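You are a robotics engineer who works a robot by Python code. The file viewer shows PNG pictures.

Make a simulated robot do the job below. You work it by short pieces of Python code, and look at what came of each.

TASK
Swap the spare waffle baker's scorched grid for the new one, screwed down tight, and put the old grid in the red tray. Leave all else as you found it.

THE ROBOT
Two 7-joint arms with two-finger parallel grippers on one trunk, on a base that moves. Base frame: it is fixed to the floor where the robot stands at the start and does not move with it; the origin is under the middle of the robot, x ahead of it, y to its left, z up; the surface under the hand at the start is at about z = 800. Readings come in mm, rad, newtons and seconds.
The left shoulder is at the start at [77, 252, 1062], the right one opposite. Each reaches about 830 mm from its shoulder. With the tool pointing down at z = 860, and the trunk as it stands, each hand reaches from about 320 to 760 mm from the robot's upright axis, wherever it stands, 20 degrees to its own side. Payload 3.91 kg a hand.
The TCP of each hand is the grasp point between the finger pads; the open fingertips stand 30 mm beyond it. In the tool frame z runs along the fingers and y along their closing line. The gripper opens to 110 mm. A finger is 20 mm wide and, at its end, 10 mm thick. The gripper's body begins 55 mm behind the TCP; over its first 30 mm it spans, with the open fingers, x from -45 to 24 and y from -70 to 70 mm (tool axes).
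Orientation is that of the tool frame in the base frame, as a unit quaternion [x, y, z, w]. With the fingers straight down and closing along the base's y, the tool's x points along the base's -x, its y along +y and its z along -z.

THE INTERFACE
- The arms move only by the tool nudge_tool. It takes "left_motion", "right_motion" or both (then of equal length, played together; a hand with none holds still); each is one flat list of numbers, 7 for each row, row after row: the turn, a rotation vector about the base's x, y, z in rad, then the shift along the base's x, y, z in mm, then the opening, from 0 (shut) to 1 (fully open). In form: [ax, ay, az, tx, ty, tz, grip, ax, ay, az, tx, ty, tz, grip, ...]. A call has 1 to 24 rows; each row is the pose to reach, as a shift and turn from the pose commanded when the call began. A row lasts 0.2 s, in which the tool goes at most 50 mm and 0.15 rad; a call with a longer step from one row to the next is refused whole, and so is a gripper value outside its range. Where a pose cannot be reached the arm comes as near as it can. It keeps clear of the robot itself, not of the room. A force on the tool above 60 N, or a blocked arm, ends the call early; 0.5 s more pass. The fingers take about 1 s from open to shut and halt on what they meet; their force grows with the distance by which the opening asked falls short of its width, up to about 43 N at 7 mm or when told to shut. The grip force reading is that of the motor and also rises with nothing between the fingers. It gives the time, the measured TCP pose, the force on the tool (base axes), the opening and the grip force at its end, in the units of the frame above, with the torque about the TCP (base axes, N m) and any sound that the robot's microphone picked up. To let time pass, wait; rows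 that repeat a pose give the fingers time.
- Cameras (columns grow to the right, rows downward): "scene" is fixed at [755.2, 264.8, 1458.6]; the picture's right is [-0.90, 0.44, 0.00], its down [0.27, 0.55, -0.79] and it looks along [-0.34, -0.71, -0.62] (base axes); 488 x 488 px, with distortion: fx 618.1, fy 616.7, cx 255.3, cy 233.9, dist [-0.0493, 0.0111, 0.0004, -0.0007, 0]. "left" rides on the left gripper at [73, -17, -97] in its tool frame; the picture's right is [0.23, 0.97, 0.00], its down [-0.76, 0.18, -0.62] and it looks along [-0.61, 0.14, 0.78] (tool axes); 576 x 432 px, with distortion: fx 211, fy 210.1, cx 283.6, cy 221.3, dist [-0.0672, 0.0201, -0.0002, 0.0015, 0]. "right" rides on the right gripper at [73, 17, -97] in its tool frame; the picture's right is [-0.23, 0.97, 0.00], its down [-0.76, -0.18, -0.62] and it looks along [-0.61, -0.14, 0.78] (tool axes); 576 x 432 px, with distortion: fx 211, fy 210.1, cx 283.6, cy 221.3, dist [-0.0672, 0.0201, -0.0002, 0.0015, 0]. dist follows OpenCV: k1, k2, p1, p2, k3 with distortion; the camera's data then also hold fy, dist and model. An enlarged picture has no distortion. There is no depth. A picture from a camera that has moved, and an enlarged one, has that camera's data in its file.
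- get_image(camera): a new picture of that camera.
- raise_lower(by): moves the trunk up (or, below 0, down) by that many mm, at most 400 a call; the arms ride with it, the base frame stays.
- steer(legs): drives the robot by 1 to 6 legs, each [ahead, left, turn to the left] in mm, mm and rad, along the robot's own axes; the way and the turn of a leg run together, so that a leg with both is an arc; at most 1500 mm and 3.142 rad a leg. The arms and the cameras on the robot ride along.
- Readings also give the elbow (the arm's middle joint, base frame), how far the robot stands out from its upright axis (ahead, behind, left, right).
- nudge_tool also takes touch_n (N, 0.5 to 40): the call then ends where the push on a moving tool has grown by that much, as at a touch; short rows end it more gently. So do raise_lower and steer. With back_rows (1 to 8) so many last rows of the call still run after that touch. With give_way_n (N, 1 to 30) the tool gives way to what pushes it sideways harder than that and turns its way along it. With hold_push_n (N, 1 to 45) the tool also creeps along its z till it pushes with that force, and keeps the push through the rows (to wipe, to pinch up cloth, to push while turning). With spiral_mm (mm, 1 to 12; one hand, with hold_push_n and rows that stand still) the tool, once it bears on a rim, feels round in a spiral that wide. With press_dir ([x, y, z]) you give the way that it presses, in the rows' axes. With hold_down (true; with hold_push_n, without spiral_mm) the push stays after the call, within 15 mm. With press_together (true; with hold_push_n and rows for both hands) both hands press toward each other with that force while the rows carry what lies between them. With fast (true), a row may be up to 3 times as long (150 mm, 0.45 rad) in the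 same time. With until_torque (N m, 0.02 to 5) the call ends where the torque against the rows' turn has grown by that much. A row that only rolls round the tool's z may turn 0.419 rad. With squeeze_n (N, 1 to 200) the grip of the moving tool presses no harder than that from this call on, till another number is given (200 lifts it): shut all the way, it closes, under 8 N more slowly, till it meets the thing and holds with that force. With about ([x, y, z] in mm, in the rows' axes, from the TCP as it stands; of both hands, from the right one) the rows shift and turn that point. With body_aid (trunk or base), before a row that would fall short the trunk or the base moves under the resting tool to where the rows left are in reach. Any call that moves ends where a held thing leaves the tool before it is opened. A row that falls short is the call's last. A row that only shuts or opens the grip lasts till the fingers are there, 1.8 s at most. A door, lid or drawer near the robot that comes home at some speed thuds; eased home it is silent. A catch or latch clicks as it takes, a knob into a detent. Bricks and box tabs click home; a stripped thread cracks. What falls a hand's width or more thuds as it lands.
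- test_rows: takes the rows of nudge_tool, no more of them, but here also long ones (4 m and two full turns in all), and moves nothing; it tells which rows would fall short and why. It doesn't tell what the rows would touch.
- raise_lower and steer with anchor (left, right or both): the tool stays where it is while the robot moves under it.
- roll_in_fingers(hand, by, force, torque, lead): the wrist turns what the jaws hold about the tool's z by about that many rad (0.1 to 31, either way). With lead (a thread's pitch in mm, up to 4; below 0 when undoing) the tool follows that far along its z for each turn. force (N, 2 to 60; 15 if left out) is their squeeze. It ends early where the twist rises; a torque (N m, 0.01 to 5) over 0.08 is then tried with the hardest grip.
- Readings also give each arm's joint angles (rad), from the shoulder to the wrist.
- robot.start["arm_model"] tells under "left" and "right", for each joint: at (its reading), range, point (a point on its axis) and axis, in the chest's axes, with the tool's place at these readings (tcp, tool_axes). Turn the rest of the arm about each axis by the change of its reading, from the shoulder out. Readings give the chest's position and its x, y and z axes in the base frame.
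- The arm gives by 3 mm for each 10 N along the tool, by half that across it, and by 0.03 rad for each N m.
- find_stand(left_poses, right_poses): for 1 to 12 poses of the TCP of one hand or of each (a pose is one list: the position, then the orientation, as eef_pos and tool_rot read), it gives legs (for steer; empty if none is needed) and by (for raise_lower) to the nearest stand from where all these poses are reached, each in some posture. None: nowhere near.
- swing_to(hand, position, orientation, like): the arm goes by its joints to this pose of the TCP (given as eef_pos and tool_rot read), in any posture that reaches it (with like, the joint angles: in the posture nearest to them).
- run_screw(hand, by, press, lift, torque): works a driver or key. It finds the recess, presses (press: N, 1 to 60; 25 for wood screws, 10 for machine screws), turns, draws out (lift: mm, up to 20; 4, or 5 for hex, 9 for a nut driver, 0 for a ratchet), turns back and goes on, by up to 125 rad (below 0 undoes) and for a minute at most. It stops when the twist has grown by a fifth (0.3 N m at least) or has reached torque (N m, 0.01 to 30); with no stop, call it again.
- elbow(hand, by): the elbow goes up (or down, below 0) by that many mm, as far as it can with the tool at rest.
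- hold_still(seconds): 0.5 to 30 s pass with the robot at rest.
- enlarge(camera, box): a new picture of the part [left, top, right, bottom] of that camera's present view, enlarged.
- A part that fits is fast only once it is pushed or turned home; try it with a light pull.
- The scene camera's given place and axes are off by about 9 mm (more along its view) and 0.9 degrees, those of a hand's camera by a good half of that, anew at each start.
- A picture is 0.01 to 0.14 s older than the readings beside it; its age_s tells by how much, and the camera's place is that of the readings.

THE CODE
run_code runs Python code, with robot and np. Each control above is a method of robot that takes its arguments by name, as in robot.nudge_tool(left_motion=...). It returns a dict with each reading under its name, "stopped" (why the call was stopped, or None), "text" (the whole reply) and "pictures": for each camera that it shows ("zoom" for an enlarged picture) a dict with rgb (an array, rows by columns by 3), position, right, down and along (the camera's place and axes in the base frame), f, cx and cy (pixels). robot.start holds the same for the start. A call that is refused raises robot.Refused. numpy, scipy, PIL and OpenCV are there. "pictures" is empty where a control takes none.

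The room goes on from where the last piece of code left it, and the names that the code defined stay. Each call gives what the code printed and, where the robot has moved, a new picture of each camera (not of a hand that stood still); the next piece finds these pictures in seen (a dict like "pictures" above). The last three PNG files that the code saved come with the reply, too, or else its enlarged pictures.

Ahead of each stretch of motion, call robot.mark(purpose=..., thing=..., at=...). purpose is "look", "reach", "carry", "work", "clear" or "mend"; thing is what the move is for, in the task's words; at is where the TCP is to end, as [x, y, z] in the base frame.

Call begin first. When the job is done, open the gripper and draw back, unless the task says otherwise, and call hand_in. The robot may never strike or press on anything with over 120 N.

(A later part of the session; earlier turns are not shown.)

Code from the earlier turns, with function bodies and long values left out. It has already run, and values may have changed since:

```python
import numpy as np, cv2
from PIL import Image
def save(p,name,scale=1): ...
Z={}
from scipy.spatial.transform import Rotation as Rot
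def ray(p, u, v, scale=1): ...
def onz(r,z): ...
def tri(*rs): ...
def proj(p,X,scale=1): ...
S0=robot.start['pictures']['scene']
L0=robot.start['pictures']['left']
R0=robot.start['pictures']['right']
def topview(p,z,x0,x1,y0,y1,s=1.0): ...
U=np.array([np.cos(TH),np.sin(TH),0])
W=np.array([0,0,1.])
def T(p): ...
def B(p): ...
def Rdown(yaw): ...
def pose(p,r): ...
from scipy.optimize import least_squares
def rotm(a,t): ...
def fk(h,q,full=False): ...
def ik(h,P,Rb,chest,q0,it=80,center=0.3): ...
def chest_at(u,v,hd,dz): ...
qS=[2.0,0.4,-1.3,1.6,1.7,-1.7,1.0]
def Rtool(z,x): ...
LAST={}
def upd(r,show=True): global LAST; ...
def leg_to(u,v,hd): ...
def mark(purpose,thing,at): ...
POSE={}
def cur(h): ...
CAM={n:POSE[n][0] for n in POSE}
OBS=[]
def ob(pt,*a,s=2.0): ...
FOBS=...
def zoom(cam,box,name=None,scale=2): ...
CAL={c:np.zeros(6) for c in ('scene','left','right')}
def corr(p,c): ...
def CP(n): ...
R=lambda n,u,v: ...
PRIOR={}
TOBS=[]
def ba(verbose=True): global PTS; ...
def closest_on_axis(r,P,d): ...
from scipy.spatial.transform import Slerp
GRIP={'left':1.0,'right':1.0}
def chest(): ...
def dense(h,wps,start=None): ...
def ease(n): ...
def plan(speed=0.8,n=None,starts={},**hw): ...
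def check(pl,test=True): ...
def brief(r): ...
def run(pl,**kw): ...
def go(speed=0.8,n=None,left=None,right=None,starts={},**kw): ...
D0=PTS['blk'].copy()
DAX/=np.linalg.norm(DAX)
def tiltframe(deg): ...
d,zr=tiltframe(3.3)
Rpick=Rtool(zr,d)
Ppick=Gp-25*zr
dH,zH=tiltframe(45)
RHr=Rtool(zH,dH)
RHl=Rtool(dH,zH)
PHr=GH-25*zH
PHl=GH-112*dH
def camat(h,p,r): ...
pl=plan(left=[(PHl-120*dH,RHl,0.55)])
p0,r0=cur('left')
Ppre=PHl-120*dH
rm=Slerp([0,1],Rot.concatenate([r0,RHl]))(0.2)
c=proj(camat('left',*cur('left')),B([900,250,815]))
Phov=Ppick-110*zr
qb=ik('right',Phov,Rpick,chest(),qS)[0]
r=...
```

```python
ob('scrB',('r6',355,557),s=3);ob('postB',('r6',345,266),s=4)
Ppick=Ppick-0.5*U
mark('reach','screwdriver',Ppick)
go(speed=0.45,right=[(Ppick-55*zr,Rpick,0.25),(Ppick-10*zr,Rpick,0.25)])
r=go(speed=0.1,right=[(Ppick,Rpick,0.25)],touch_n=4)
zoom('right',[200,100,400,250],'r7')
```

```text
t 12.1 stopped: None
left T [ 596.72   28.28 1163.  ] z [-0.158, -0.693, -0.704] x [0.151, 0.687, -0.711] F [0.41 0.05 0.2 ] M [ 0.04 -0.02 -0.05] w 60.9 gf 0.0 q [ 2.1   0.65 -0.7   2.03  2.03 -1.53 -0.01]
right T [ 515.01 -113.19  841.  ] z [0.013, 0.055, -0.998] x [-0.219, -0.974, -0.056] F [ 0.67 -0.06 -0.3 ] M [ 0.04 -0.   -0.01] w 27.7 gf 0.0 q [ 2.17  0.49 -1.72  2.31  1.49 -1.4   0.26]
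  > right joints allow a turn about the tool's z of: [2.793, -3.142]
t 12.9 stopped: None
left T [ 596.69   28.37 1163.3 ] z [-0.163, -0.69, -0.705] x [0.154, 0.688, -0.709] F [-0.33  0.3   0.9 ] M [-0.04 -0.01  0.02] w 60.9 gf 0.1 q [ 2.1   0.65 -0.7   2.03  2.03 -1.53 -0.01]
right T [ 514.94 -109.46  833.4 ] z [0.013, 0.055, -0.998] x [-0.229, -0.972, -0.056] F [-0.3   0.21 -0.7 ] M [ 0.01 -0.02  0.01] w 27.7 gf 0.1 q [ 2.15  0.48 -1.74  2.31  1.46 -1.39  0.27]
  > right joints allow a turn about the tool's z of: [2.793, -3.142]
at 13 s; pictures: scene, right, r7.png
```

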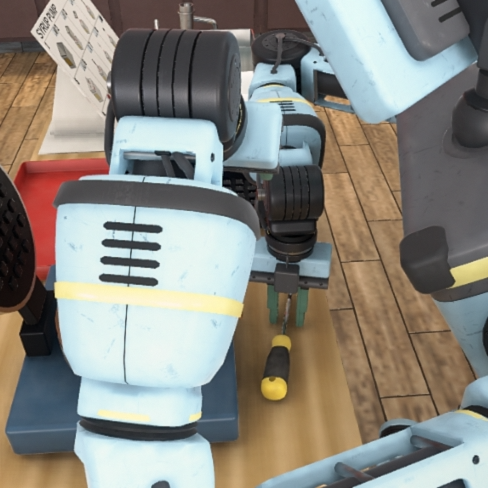

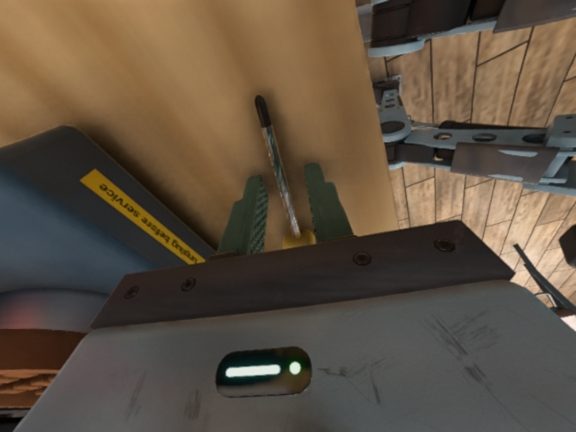

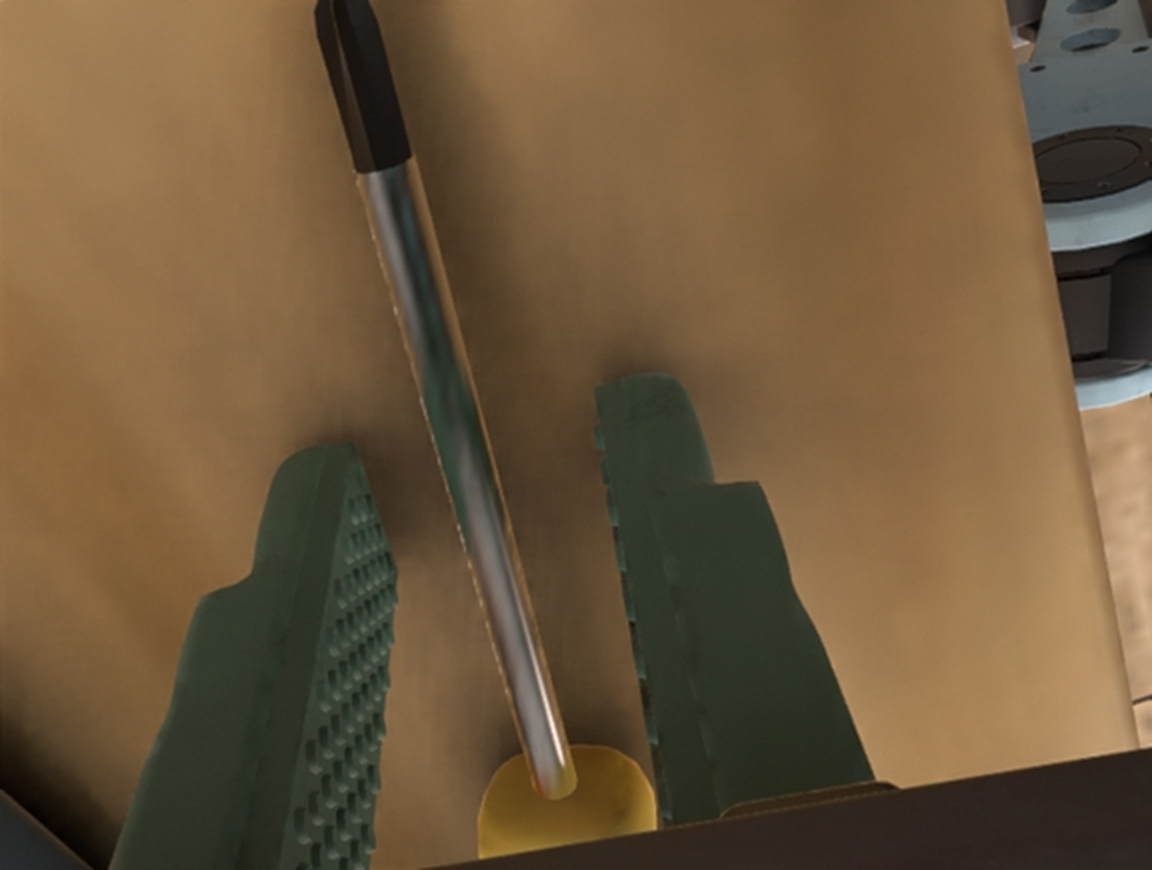

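```python
ob('blk',('r7',384,168),s=6)
FOBS+= [('r7',(10,13.85,30),596,388),('r7',(10,-13.85,30),356,444)]
zoom('scene',[258,275,318,335],'s8')
ba(False);print(T(PTS['blk']),CAL)
print('shaft entry',T(tri(R('r7',553,778),R('l6',549,282),R('l1',632,369))[0]))
for uv in [(384,168),(468,470),(553,778)]: print(np.round(closest_on_axis(R('r7',*uv),D0,DAX),1))
```

```text
[ 507.69 -147.6   805.74] {'scene': array([ 1.76,  3.37, -5.03,  0.  , -0.01, -0.  ]), 'left': array([-5.81,  2.14,  6.84,  0.01,  0.  , -0.01]), 'right': array([-1.94,  4.32,  2.04, -0.01,  0.  ,  0.01])}
shaft entry [526.97 -64.81 809.36]
[0.8 0.2]
[34.9  0.3]
[85.   0.4]
at 13 s; pictures: s8.png
```

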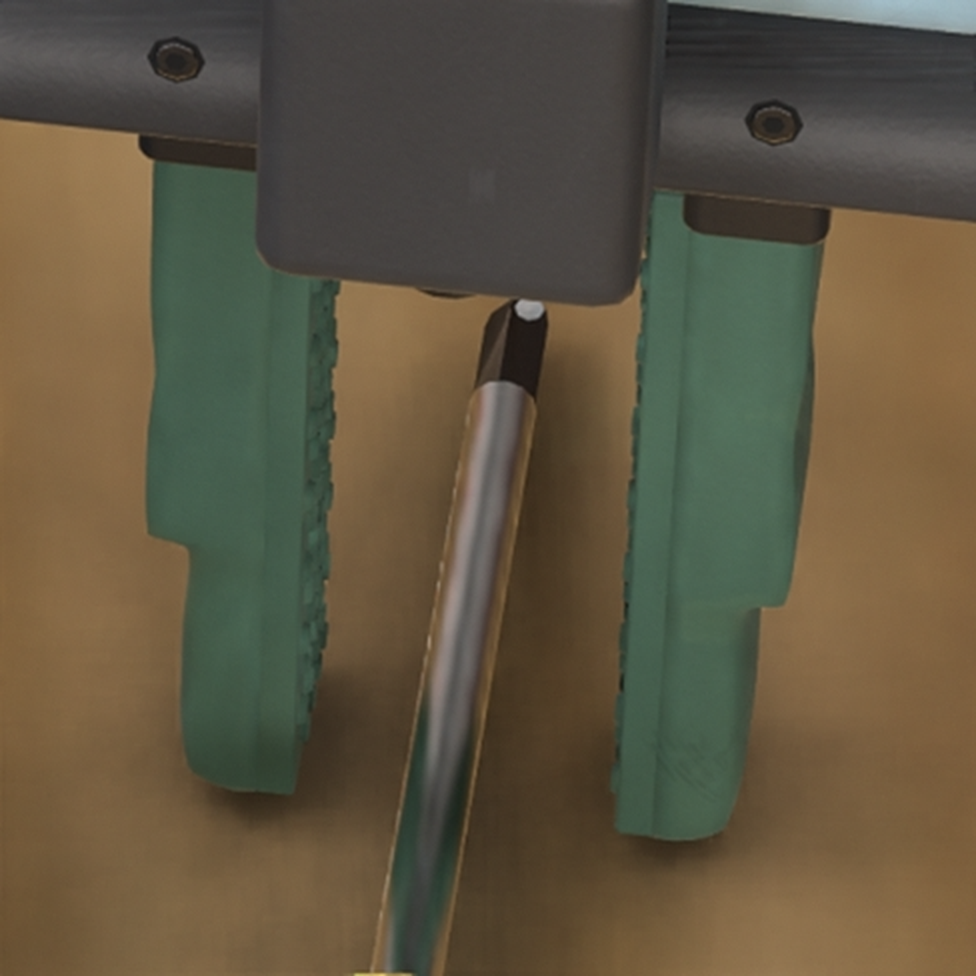

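```python
p,rr=cur('right')
TOBS+=[('s8',p+rr.apply([-10,-13.85,30]),294,795,0.8),('s8',p+rr.apply([-10,13.85,30]),615,831,0.8)]
def grip(h,g,shift=(0,0,0),n=1,**kw):
    r=upd(robot.nudge_tool(**{h+'_motion':([0,0,0]+[float(s) for s in shift]+[float(g)])*n},**kw),False);GRIP[h]=g;brief(r);return r
r=grip('right',0.0,shift=(0,0,-1.0))
PICK=cur('right')
if 2<LAST['right_grip_width']<9:
    mark('carry','screwdriver',PHr)
    go(speed=0.6,right=[(PICK[0]+W*60,PICK[1]),(PHr,RHr)])
    zoom('left',[180,60,400,240],'l9');zoom('right',[180,60,420,240],'r8')
```

```text
t 13.6 stopped: None
left T [ 596.63   28.24 1163.3 ] z [-0.163, -0.69, -0.705] x [0.154, 0.688, -0.709] F [-0.15 -0.17  0.3 ] M [ 0.01 -0.02  0.02] w 60.9 gf 0.0 q [ 2.1   0.65 -0.7   2.03  2.03 -1.53 -0.01]
right T [ 514.73 -109.75  831.5 ] z [0.016, 0.055, -0.998] x [-0.229, -0.972, -0.057] F [ 1.53 -0.9   1.1 ] M [-0.01 -0.01 -0.03] w 4.7 gf 43.4 q [ 2.15  0.48 -1.74  2.31  1.46 -1.39  0.27]
  > right joints allow a turn about the tool's z of: [2.793, -3.142]
t 16.5 stopped: None
left T [ 596.59   28.34 1163.2 ] z [-0.163, -0.69, -0.705] x [0.154, 0.688, -0.709] F [ 0.5  -0.45 -0.3 ] M [ 0.   -0.01  0.  ] w 60.9 gf 0.0 q [ 2.1   0.65 -0.7   2.03  2.03 -1.53 -0.01]
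right T [ 557.55 -148.29 1017.6 ] z [0.154, 0.688, -0.709] x [-0.166, -0.689, -0.705] F [ 0.1   0.57 -1.  ] M [-0.02  0.02 -0.01] w 4.7 gf 42.8 q [ 2.12  0.96 -1.23  2.28  1.97 -1.06 -0.25]
  > right joints allow a turn about the tool's z of: [3.665, -2.793]
at 16 s; pictures: scene, right, l9.png, r8.png
```

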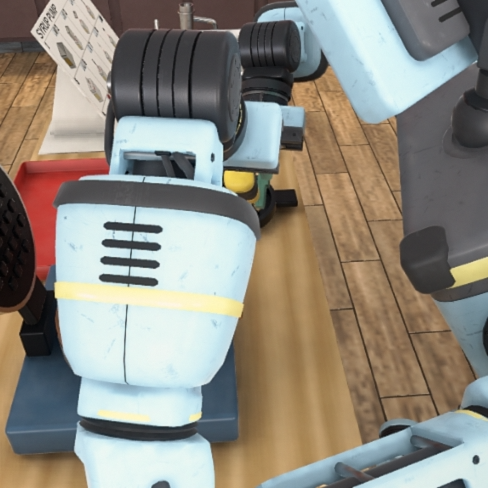

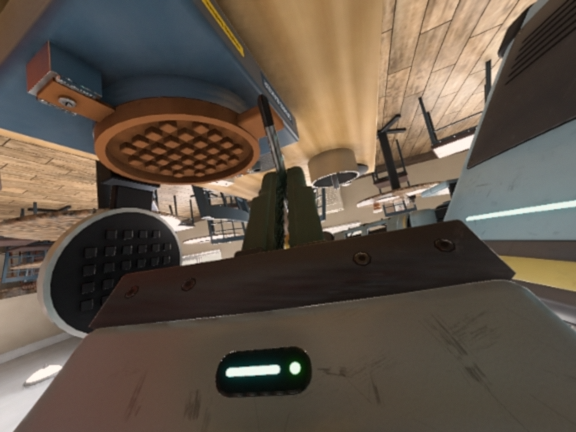

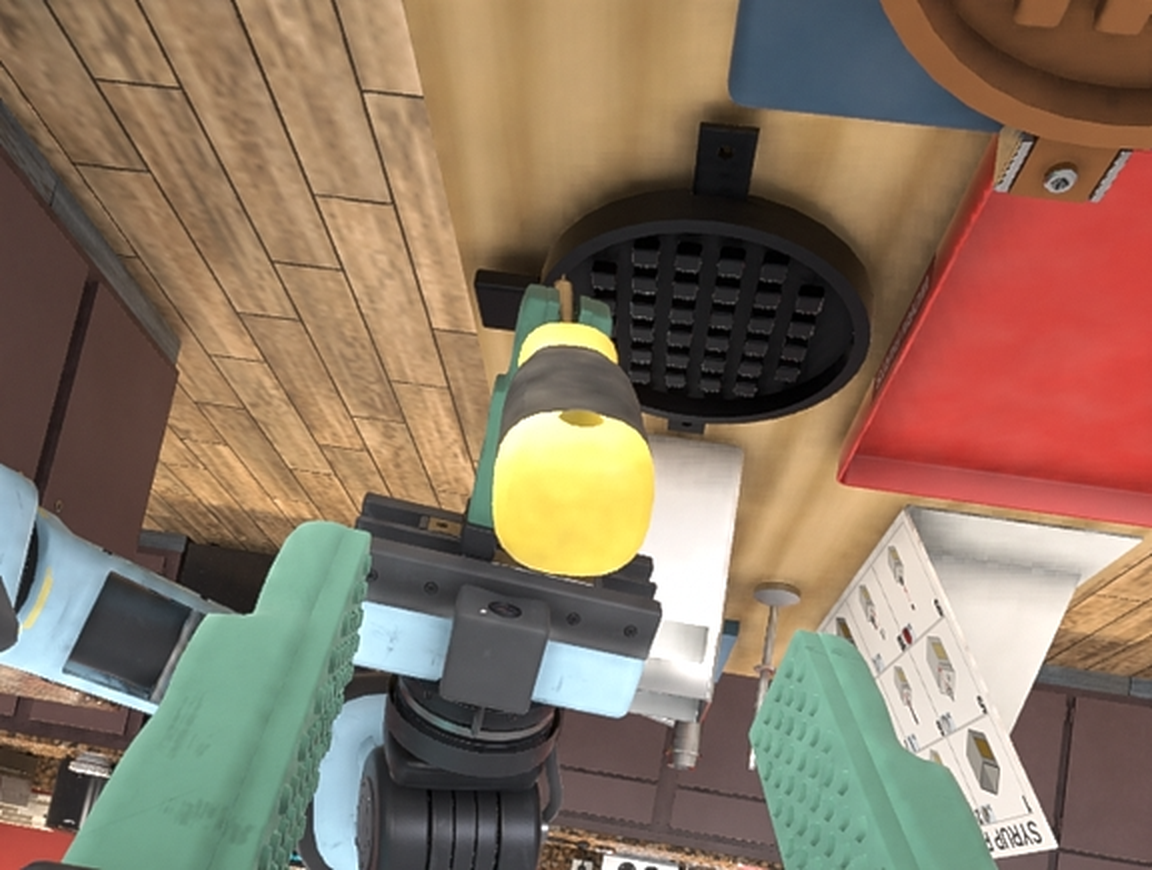

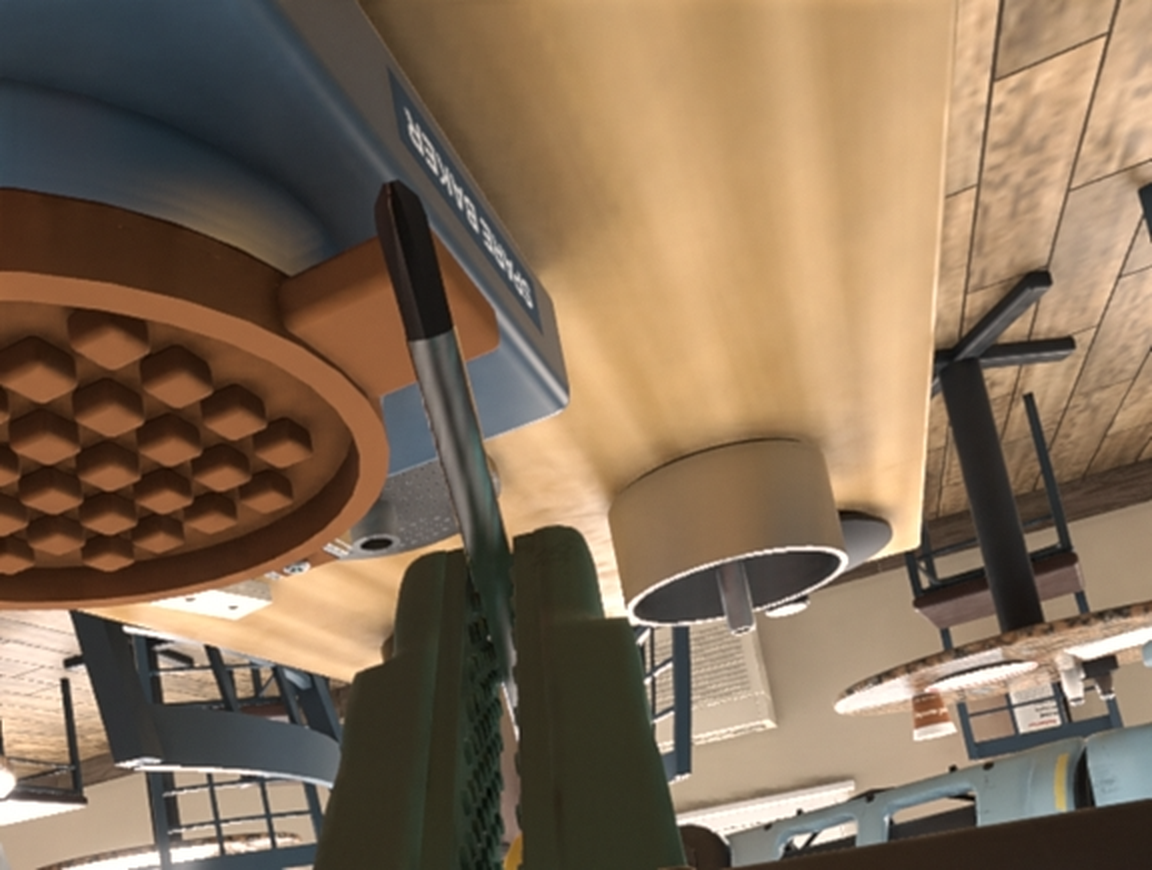

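```python
ob('scrB',('l9',1062,181),s=2);ob('nh1',('l9',727,152),s=2);ob('bh1',('r8',207,600),s=2);ob('bh2',('r8',234,606),s=2);ob('bh1',('l8',534,480),s=2);ob('scrA',('r8',299,569),s=2)
ba(False)
def overlay(n,pts,name=None,r=3):
    im=np.array(Image.open(n+'.png').convert('RGB'))
    for X in pts:
        u,v=proj(CP(n),X,2)
        if abs(u)<5000 and abs(v)<5000: cv2.circle(im,(int(round(u)),int(round(v))),r,(255,0,255),-1)
    Image.fromarray(im).save((name or n+'_o')+'.png')
def ring(c,a,rad,n=24):
    a=a/np.linalg.norm(a);e=np.cross(a,[.3,.5,.1]);e/=np.linalg.norm(e);f=np.cross(a,e)
    return [c+rad*(e*np.cos(t)+f*np.sin(t)) for t in np.linspace(0,2*np.pi,n,endpoint=False)]
d0t=PICK[1].inv().apply(PTS['blk']-PICK[0]);axt=PICK[1].inv().apply(DAX);print(d0t,axt)
d0t[1]=0;axt[1]=0
p,rr=cur('right');d0=p+rr.apply(d0t);axn=rr.apply(axt)
zoom('scene',[205,150,285,230],'s9')
pts=ring(d0+175*axn,axn,16)+[d0,d0-15*axn,d0+188*axn]+ring(d0+93*axn,axn,13.5)
for n in ('s9','l9','r8'): overlay(n,pts)
```

```text
[40.5  -1.06 21.13] [-1.  0.  0.]
at 16 s; pictures: s9_o.png, l9_o.png, r8_o.png
```

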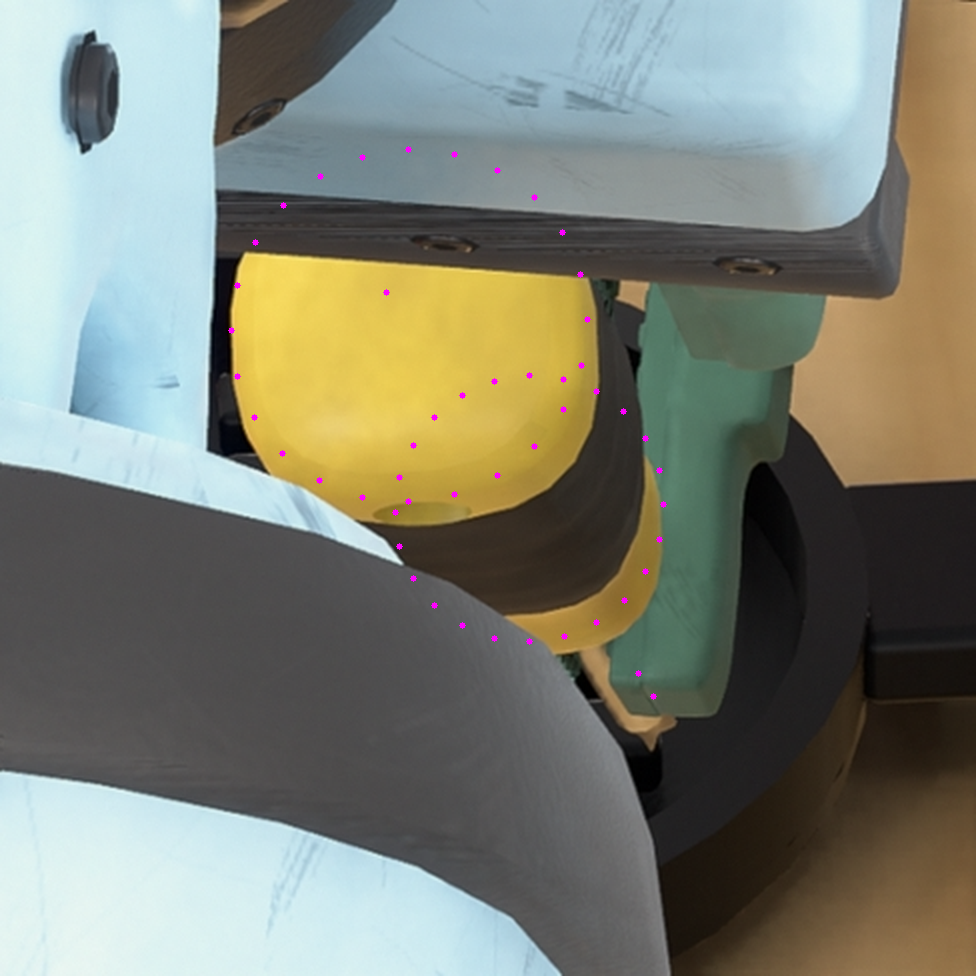

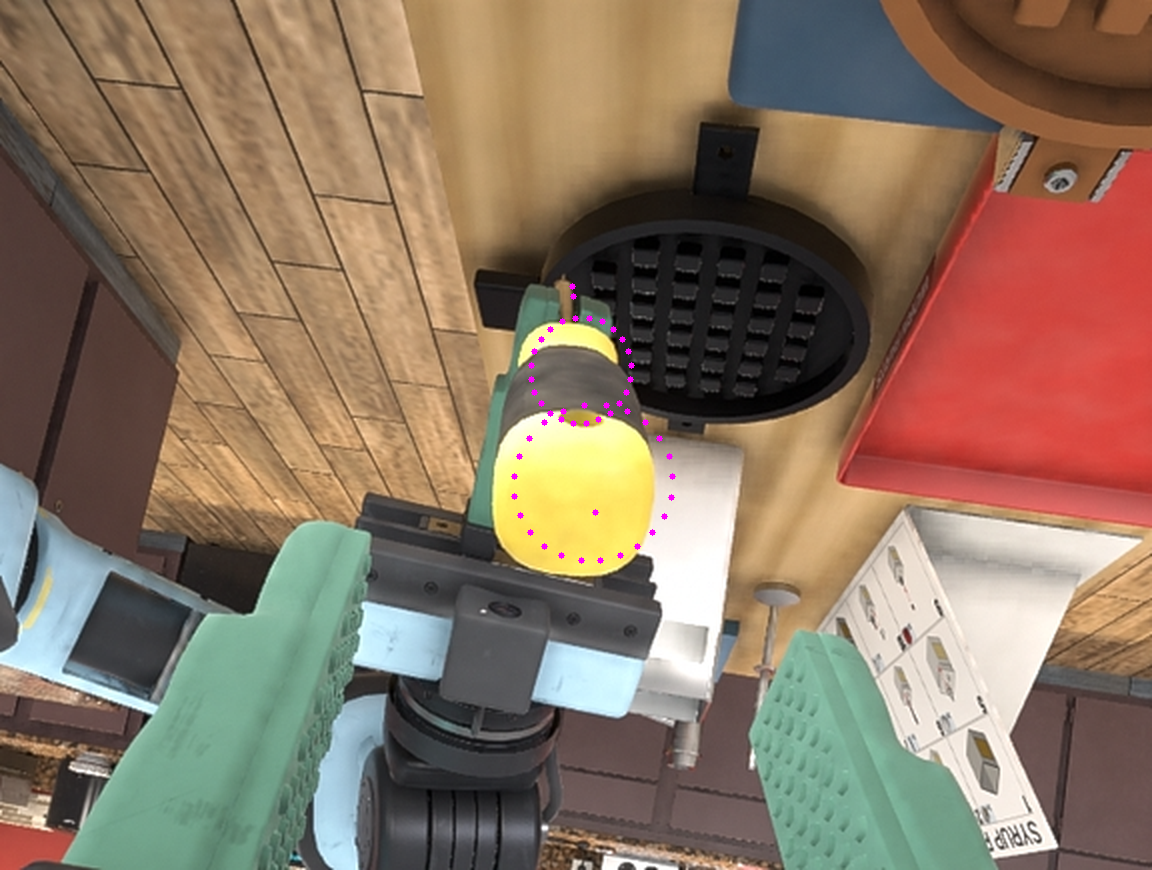

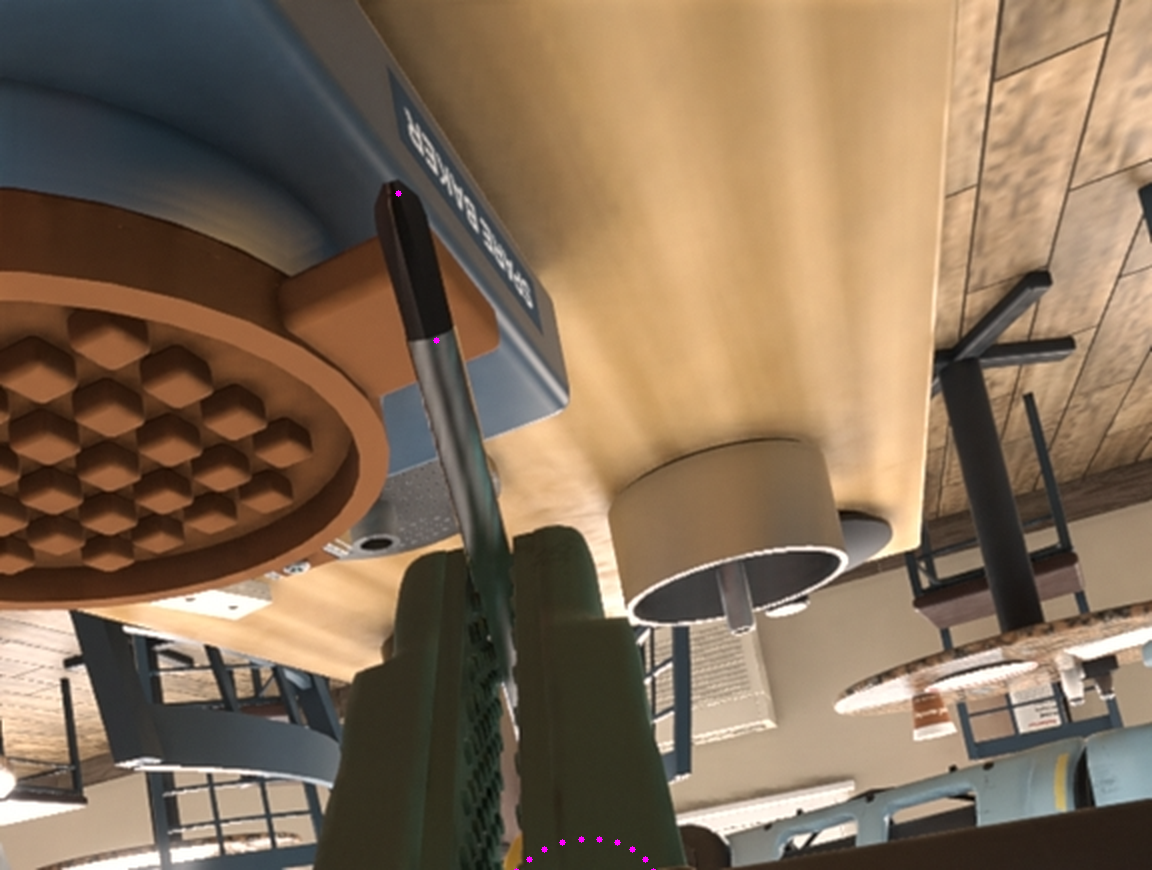

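```python
FOBS+= [('l9',(10,-30.45,30),371,533),('l9',(10,30.45,30),797,630),('l9',(-10,30.45,30),750,735)]
ba()
zoom('left',[262,100,314,139],'l10')
zoom('scene',[245,195,269,219],'s10')
```

```text
scene [ 4.02  4.72 -2.13] [ 0.37 -0.52 -0.17]
left [-4.79  2.37  5.8 ] [ 0.67  0.11 -0.72]
right [-1.84  4.14  1.43] [-0.52  0.19  0.14]
bc1 [870.66 292.75 813.09] [5.59 2.92 4.46]
bc1low [870.72 292.79 799.89] [2.56 1.93 1.46]
bc2 [908.42 301.   813.67] [6.38 2.99 4.66]
bh1 [892.24 238.35 822.27] [5.59 2.12 4.35]
bh2 [894.52 280.55 812.  ] [4.02 2.26 2.8 ]
blk [ 506.82 -148.05  807.88] [0.5  0.51 1.05]
hang [548.08  20.73 830.83] [0.52 0.58 0.84]
lab1 [ 595.84 -177.34  839.41] [0.62 0.61 1.08]
lab2 [594.7  -87.44 827.64] [0.67 0.6  1.19]
ne1 [ 586.29 -261.21  812.53] [0.56 0.6  0.77]
ne2 [ 613.75 -260.63  812.67] [0.59 0.63 0.82]
ne3 [ 590.18 -541.13  812.68] [1.01 1.43 1.82]
ne4 [ 617.9  -541.36  812.51] [1.07 1.46 1.82]
nh1 [ 600.13 -273.84  812.37] [0.58 0.59 0.79]
nh2 [ 604.03 -529.14  812.27] [0.99 1.28 1.68]
postA [699.04  91.4  884.15] [0.76 0.82 0.82]
postB [ 702.18 -194.76  883.53] [0.77 0.7  0.86]
scrA [718.04  75.76 892.08] [0.76 0.77 0.71]
scrB [ 720.35 -179.15  891.89] [0.71 0.68 0.78]
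tray [ 722.3  -549.8   832.61] [2.29 4.23 4.06]
[('r8', 'bh1', [-3.7, 2.2]), ('l4', (10, 55, 30), [-2.3, 0.8]), ('l4', (-10, 55, 30), [-2.9, 1.3]), ('l7', (-10, -55, 30), [-1.4, 1.8]), ('r2', (-10, -55, 30), [1.3, -0.2]), ('r7', (10, 13.85, 30), [-1.6, 1.1]), ('l9', (10, -30.45, 30), [4.3, -1.9]), ('l9', (10, 30.45, 30), [3.3, -2.1]), ('l9', (-10, 30.45, 30), [2.5, -0.8]), ('s8', array([ 434.75, -272.32,  804.01]), [-1.5, -0.2])]
at 16 s; pictures: l10.png, s10.png
```

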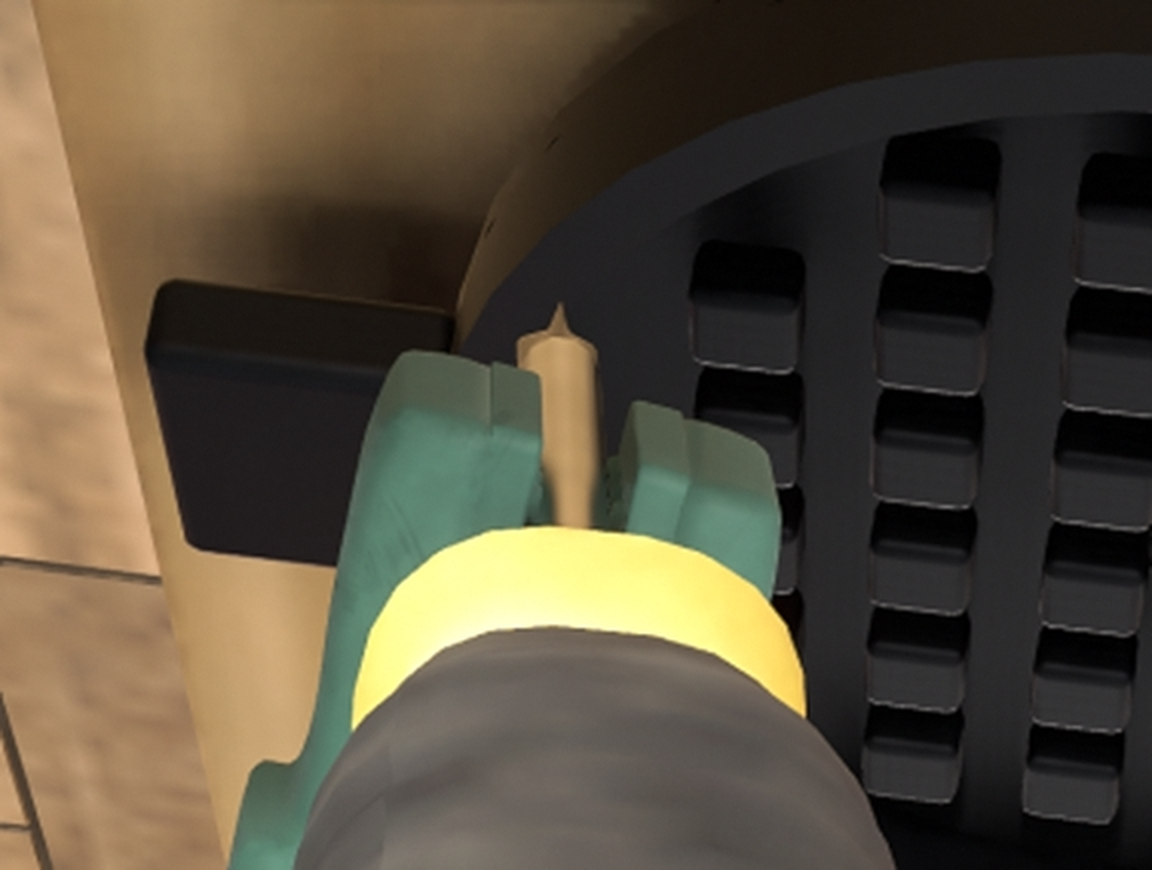

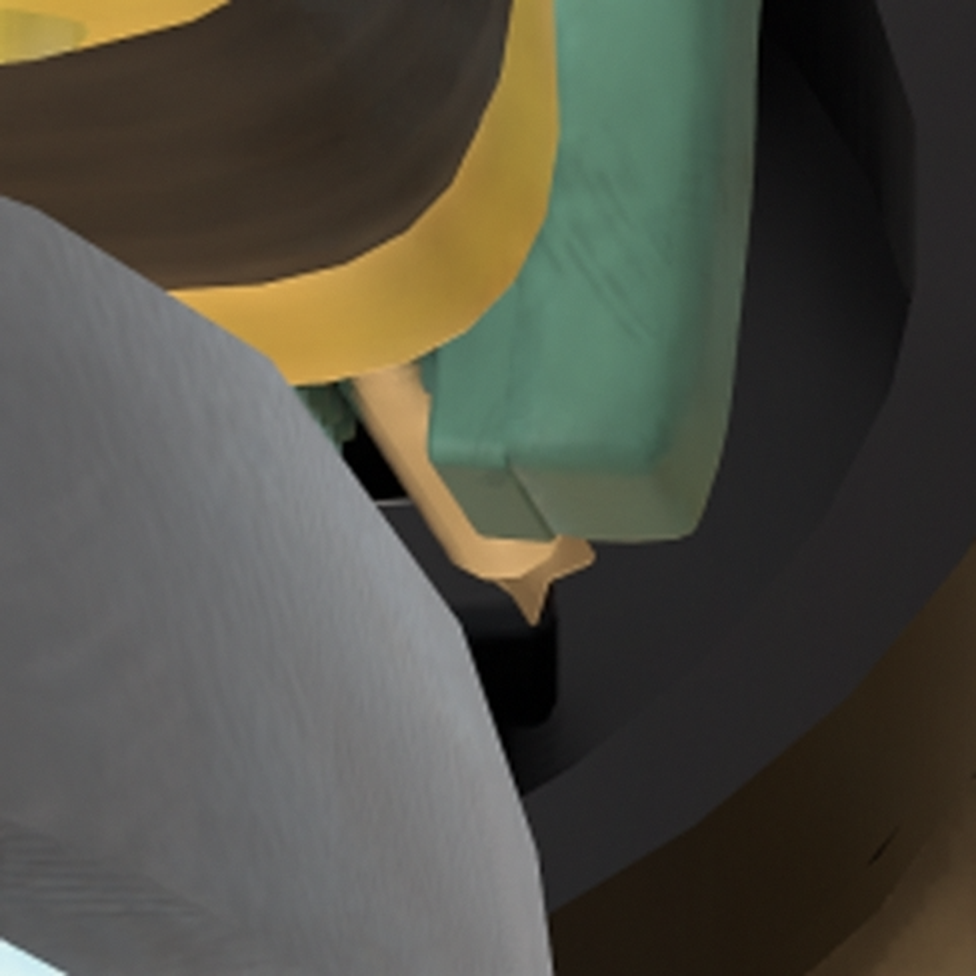

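```python
OBS=[o for o in OBS if not (o[0]=='r8' and o[1]=='bh1')]
np.set_printoptions(precision=3)
for n,(h,p,rr) in POSE.items():
    z=Z[n];print(n,rr.inv().apply(z['position']-p),rr.inv().apply(z['right']),rr.inv().apply(z['along']),z['f'],z['cx'],z['cy'],z['rgb'].shape)
print(robot.get_image(camera='left')['text'])
np.set_printoptions(precision=2)
```

```text
l1 [ 74.2   -15.604 -97.931] [0.226 0.974 0.002] [-0.607  0.139  0.782] 471.3 673.7 457.9 (435, 576, 3)
l2 [ 74.2   -15.604 -97.931] [0.226 0.974 0.002] [-0.607  0.139  0.782] 485.0 273.3 99.0 (435, 576, 3)
l3 [ 74.2   -15.604 -97.931] [0.226 0.974 0.002] [-0.607  0.139  0.782] 344.5 509.9 123.6 (435, 576, 3)
r1 [ 72.469  16.748 -98.779] [-0.228  0.974 -0.001] [-0.606 -0.141  0.783] 840.7 14.8 378.1 (435, 576, 3)
r2 [ 72.469  16.748 -98.779] [-0.228  0.974 -0.001] [-0.606 -0.141  0.783] 578.3 473.9 381.3 (435, 576, 3)
l4 [ 75.694 -15.636 -98.1  ] [ 0.226  0.974 -0.001] [-0.606  0.141  0.782] 817.1 -219.2 212.5 (435, 576, 3)
l5 [ 75.694 -15.636 -98.1  ] [ 0.226  0.974 -0.001] [-0.606  0.141  0.782] 486.2 224.1 318.1 (435, 576, 3)
l6 [ 75.694 -15.636 -98.1  ] [ 0.226  0.974 -0.001] [-0.606  0.141  0.782] 622.5 222.8 693.7 (435, 576, 3)
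l7 [ 75.694 -15.636 -98.1  ] [ 0.226  0.974 -0.001] [-0.606  0.141  0.782] 577.6 557.4 410.1 (435, 576, 3)
r3 [ 72.728  17.099 -96.776] [-0.229  0.973 -0.001] [-0.608 -0.142  0.781] 709.9 -455.2 221.9 (435, 576, 3)
r4 [ 72.728  17.099 -96.776] [-0.229  0.973 -0.001] [-0.608 -0.142  0.781] 733.3 84.1 421.8 (435, 576, 3)
l8 [ 75.767 -17.902 -97.344] [0.228 0.974 0.   ] [-0.607  0.142  0.782] 1159.4 -849.8 306.2 (435, 576, 3)
r5 [ 70.908  18.587 -96.759] [-0.228  0.974 -0.   ] [-0.604 -0.141  0.784] 411.0 276.1 376.2 (435, 576, 3)
r6 [ 70.908  18.587 -96.759] [-0.228  0.974 -0.   ] [-0.604 -0.141  0.784] 1096.8 1460.9 349.0 (435, 576, 3)
r7 [ 72.836  17.543 -96.561] [-0.227  0.974  0.002] [-0.608 -0.143  0.781] 587.8 240.6 352.2 (435, 576, 3)
l9 [ 73.317 -18.84  -97.759] [ 0.228  0.974 -0.003] [-0.607  0.145  0.781] 486.1 273.4 390.9 (435, 576, 3)
r8 [ 72.585  16.066 -95.886] [-0.226  0.974 -0.002] [-0.608 -0.139  0.782] 482.8 249.1 390.0 (435, 576, 3)
l10 [ 73.317 -18.84  -97.759] [ 0.228  0.974 -0.003] [-0.607  0.145  0.781] 2237.3 241.4 1320.2 (435, 576, 3)
taken
at 16 s; pictures: none, as the robot has not moved
```

```python
def nomcam(h):
    s=1 if h=='left' else -1
    r=np.array([0.2268*s,0.9739,0]);a=np.array([-0.6071,0.1414*s,0.7819]);r/=np.linalg.norm(r);a-=r*(a@r);a/=np.linalg.norm(a)
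    return np.array([73,-17*s,-97.]),np.stack([r,np.cross(a,r),a],1)
def fuse(n):
    h,p,rr=POSE[n];z=Z[n]
    if z.get('fused'):return
    c,M=nomcam(h);r2=Rot.from_matrix(np.stack([z['right'],z['down'],z['along']],1)@M.T)
    rm=Rot.concatenate([rr,r2]).mean();pm=(p+z['position']-rm.apply(c))/2
    setpose(n,pm,rm);z['fused']=True
def setpose(n,pm,rm):
    h=POSE[n][0];c,M=nomcam(h);z=Z[n]
    POSE[n]=(h,pm,rm);z['position']=pm+rm.apply(c);z['right'],z['down'],z['along']=rm.apply(M.T)
for n in POSE: fuse(n)
def zoom(cam,box,name,scale=2):
    z=robot.enlarge(camera=cam,box=[int(round(b)) for b in box])['pictures']['zoom']
    save(z,name+'.png',scale); Z[name]=z; CAM[name]=cam
    if cam!='scene': POSE[name]=(cam,)+cur(cam);fuse(name)
    return z
def camat(h,p,r):
    c,M=nomcam(h);b=dict(L0 if h=='left' else R0);b['position']=p+r.apply(c);b['right'],b['down'],b['along']=r.apply(M.T)
    return corr(b,CAL[h])
def zoomat(cam,X,w,name):
    c=proj(corr(S0,CAL['scene']) if cam=='scene' else camat(cam,*cur(cam)),X);hh=w if cam=='scene' else w*0.75
    Wd,Hd=(488,488) if cam=='scene' else (576,432)
    c=[min(max(c[0],w/2),Wd-w/2),min(max(c[1],hh/2),Hd-hh/2)]
    return zoom(cam,[c[0]-w/2,c[1]-hh/2,c[0]+w/2,c[1]+hh/2],name)
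def tray_(n,u,v):
    h,p,rr=POSE[n];o,d=R(n,u,v);return rr.inv().apply(o-p),rr.inv().apply(d)
def ba(verbose=True):
    global PTS,VW
    names=sorted({o[1] for o in OBS if len({tuple(np.round(Z[k[0]]['position'])) for k in OBS if k[1]==o[1]})>1});cams=list(CAL)
    obs=[o for o in OBS if o[1] in names]
    X0=[tri(*[R(o[0],o[2],o[3]) for o in obs if o[1]==n])[0] for n in names]
    key=lambda n:(CAM[n],)+tuple(np.round(Z[n]['position'],0))
    views=sorted({key(o[0]) for o in obs if CAM[o[0]]!='scene'});kk={n:key(n) for n in Z}
    sc=np.array([1,1,1,.002,.002,.002])
    x0=np.r_[np.ravel([CAL[k]/sc for k in cams]),np.zeros(6*len(views)),np.ravel(X0)]
    def f(x,det=False):
        c={k:x[6*i:6*i+6]*sc for i,k in enumerate(cams)};vw={k:x[18+6*i:24+6*i]*sc for i,k in enumerate(views)}
        P=dict(zip(names,x[18+6*len(views):].reshape(-1,3)));r=[];cache={};c2={}
        for n,pt,u,v,s in obs:
            if n not in cache: cache[n]=corr(Z[n],c[CAM[n]]+vw.get(kk[n],0))
            r.append((proj(cache[n],P[pt],2)-[u,v])/s)
        for n,X,u,v in FOBS:
            if n not in c2:c2[n]=corr(Z[n],c[CAM[n]])
            _,p,rr=POSE[n];q=c2[n];Xw=p+rr.apply(X)
            r.append((proj(q,Xw,2)-[u,v])/(2*q['f'])*((Xw-q['position'])@q['along'])/0.5)
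        for n,Xw,u,v,s in TOBS:
            q=corr(Z[n],c[CAM[n]]+vw.get(kk[n],0));r.append((proj(q,Xw,2)-[u,v])/(2*q['f'])*((Xw-q['position'])@q['along'])/s)
        if det: return c,P,r,vw
        for k in cams: r.append(c[k]/(np.array([5,5,8,.01,.01,.01]) if k=='scene' else np.array([3,3,4,.006,.006,.006])))
        for k in views: r.append(vw[k]/np.array([.8,.8,.8,.0015,.0015,.0015]))
        for k,(X,s) in PRIOR.items(): r.append((P[k]-X)/s)
        return np.concatenate(r)
    s=least_squares(f,x0,loss='soft_l1',f_scale=2.0,max_nfev=12)
    c,PTS,r,VW=f(s.x,True);CAL.update(c)
    cov=np.linalg.inv(s.jac.T@s.jac);sd=np.sqrt(np.diag(cov))[18+6*len(views):].reshape(-1,3)
    if verbose:
        for k in c:print(k,c[k][:3],np.degrees(c[k][3:]))
        for i,n in enumerate(names):print(n,T(PTS[n]),sd[i])
        print([(o[0],o[1],np.round(e,1).tolist()) for o,e in zip(obs+FOBS+TOBS,r) if np.abs(e).max()>1.3])
TOBS=[t[:4]+(1.4,) for t in TOBS]
_,p,rr=POSE['r8']
TOBS+=[('s10',p+rr.apply([-10,2.35,30]),432,457,1.2),('l10',p+rr.apply([-10,2.35,30]),541,436,1.2)]
ob('fin',('s10',535,625),('l10',560,302),s=4)
ba()
_,p,rr=POSE['r8'];print('fin in right tool',rr.inv().apply(PTS['fin']-p))
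X,e=tri(R('s9',422,513),R('l9',581,418));print('lower hang hole',rr.inv().apply(X-p),e)
```

```text
scene [ 1.72  1.16 -4.46] [ 0.16 -0.43 -0.35]
left [-3.94  1.07  4.49] [ 0.45  0.1  -0.65]
right [-1.77  5.06  1.53] [-0.46  0.14  0.31]
bc1 [873.23 293.89 813.53] [5.65 2.92 4.49]
bc1low [873.66 294.24 799.94] [2.53 1.87 1.46]
bc2 [911.22 302.24 814.15] [6.42 2.98 4.67]
bh2 [897.92 282.37 811.65] [4.04 2.24 2.81]
blk [ 507.34 -147.82  807.65] [0.58 0.6  1.17]
fin [ 553.61 -157.15  967.24] [3.97 7.6  6.08]
hang [548.75  20.84 831.12] [0.6  0.64 0.94]
lab1 [ 596.65 -177.43  838.77] [0.66 0.68 1.15]
lab2 [595.59 -87.37 827.24] [0.71 0.66 1.26]
ne1 [ 586.99 -261.38  812.07] [0.61 0.67 0.88]
ne2 [ 614.52 -260.84  812.08] [0.63 0.7  0.9 ]
ne3 [ 590.99 -542.34  810.88] [1.04 1.51 1.84]
ne4 [ 618.83 -542.64  810.62] [1.09 1.53 1.82]
nh1 [ 600.87 -274.05  811.81] [0.63 0.67 0.88]
nh2 [ 604.89 -530.3   810.5 ] [1.01 1.36 1.69]
postA [700.11  91.62 884.44] [0.84 0.83 0.88]
postB [ 703.37 -195.17  883.04] [0.77 0.77 0.88]
scrA [719.19  75.99 892.37] [0.83 0.78 0.77]
scrB [ 721.63 -179.55  891.4 ] [0.7  0.75 0.79]
tray [ 723.74 -551.42  830.49] [2.29 4.28 4.08]
[('r2', 'ne1', [0.3, 1.4]), ('r1', (-10, 55, 30), [-0.2, 1.8]), ('r7', (10, 13.85, 30), [-1.6, -0.3]), ('r7', (10, -13.85, 30), [0.9, -1.5]), ('l10', array([ 479.59, -316.58, 1003.17]), [1.5, 0.2])]
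fin in right tool [42.5   1.81 28.42]
lower hang hole [-152.11    5.64   40.09] [0.64, 0.64]
at 16 s; pictures: none, as the robot has not moved
```

```python
_,p,rr=POSE['r8']
def onplane(r,P,n):
    o,d=r;return o+d*((P-o)@n)/(d@n)
ex=rr.apply([1,0,0])
for nm,x,l in [('fin',52,[('s10',535,625),('l10',560,302)]),('hole',-134,[('s9',422,513),('l9',581,418)]),('finger',-10,[('s10',432,457),('l10',541,436)])]:
    print(nm,[rr.inv().apply(onplane(R(*o),p+x*ex,ex)-p) for o in l])
Ptake=p+rr.apply([-109,1.2,23.5]);Rtake=Rtool(ex,rr.apply([0,0,1]))
pl=plan(speed=0.4,left=[(Ptake,Rtake,0.5)]);check(pl)
```

```text
fin [array([52.  ,  0.58, 26.99]), array([52.  ,  2.76, 25.08])]
hole [array([-134.  ,    2.05,   36.41]), array([-134.  ,    4.27,   34.94])]
finger [array([-10.  ,   3.54,  29.84]), array([-10.  ,   5.65,  28.35])]
left 10 rows; margin 0.39 err 0.0 [ 2.07  0.55 -0.99  2.12  1.8  -1.27  0.05] [ 656.4   339.95 1060.9 ]
every row is in reach
at 16 s; pictures: scene
```

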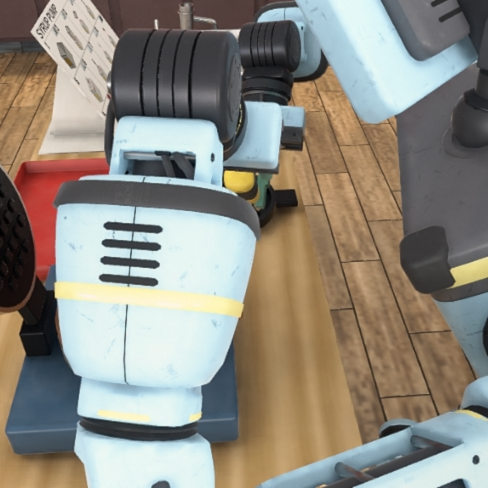

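```python
Ptake=p+rr.apply([-109,2.8,20.5]);Rtake=Rtool(rr.apply([1,0,0.0125]),rr.apply([0,0,1]))
mark('reach','screwdriver',Ptake)
r=go(speed=0.4,left=[(Ptake,Rtake,0.45)],starts={'left':POSE['l10'][1:]})
zoom('left',[170,50,410,290],'l11')
_,pl_,rl_=POSE['l11']
overlay('l11',[pl_+rl_.apply([0,0,z]) for z in (165,150,120,90)]+ring(pl_+rl_.apply([0,0,-25]),rl_.apply([0,0,1]),16)+ring(pl_+rl_.apply([0,0,56]),rl_.apply([0,0,1]),13.5)+[pl_+rl_.apply([15.5,0,-25])])
```

```text
t 18.8 stopped: None
left T [ 577.58  -59.35 1078.6 ] z [-0.163, -0.677, -0.718] x [0.159, 0.7, -0.696] F [-0.41 -0.05  0.3 ] M [ 0.01 -0.01 -0.03] w 48.5 gf 0.1 q [ 2.    0.48 -0.9   2.12  1.75 -1.39  0.08]
right T [ 557.47 -148.1  1017.4 ] z [0.156, 0.687, -0.709] x [-0.166, -0.69, -0.705] F [ 0.17  0.39 -1.6 ] M [-0.05  0.    0.  ] w 4.7 gf 42.6 q [ 2.12  0.96 -1.23  2.28  1.97 -1.07 -0.25]
  > left joints allow a turn about the tool's z of: [2.967, -2.967]
at 19 s; pictures: scene, left, l11.png, l11_o.png
```

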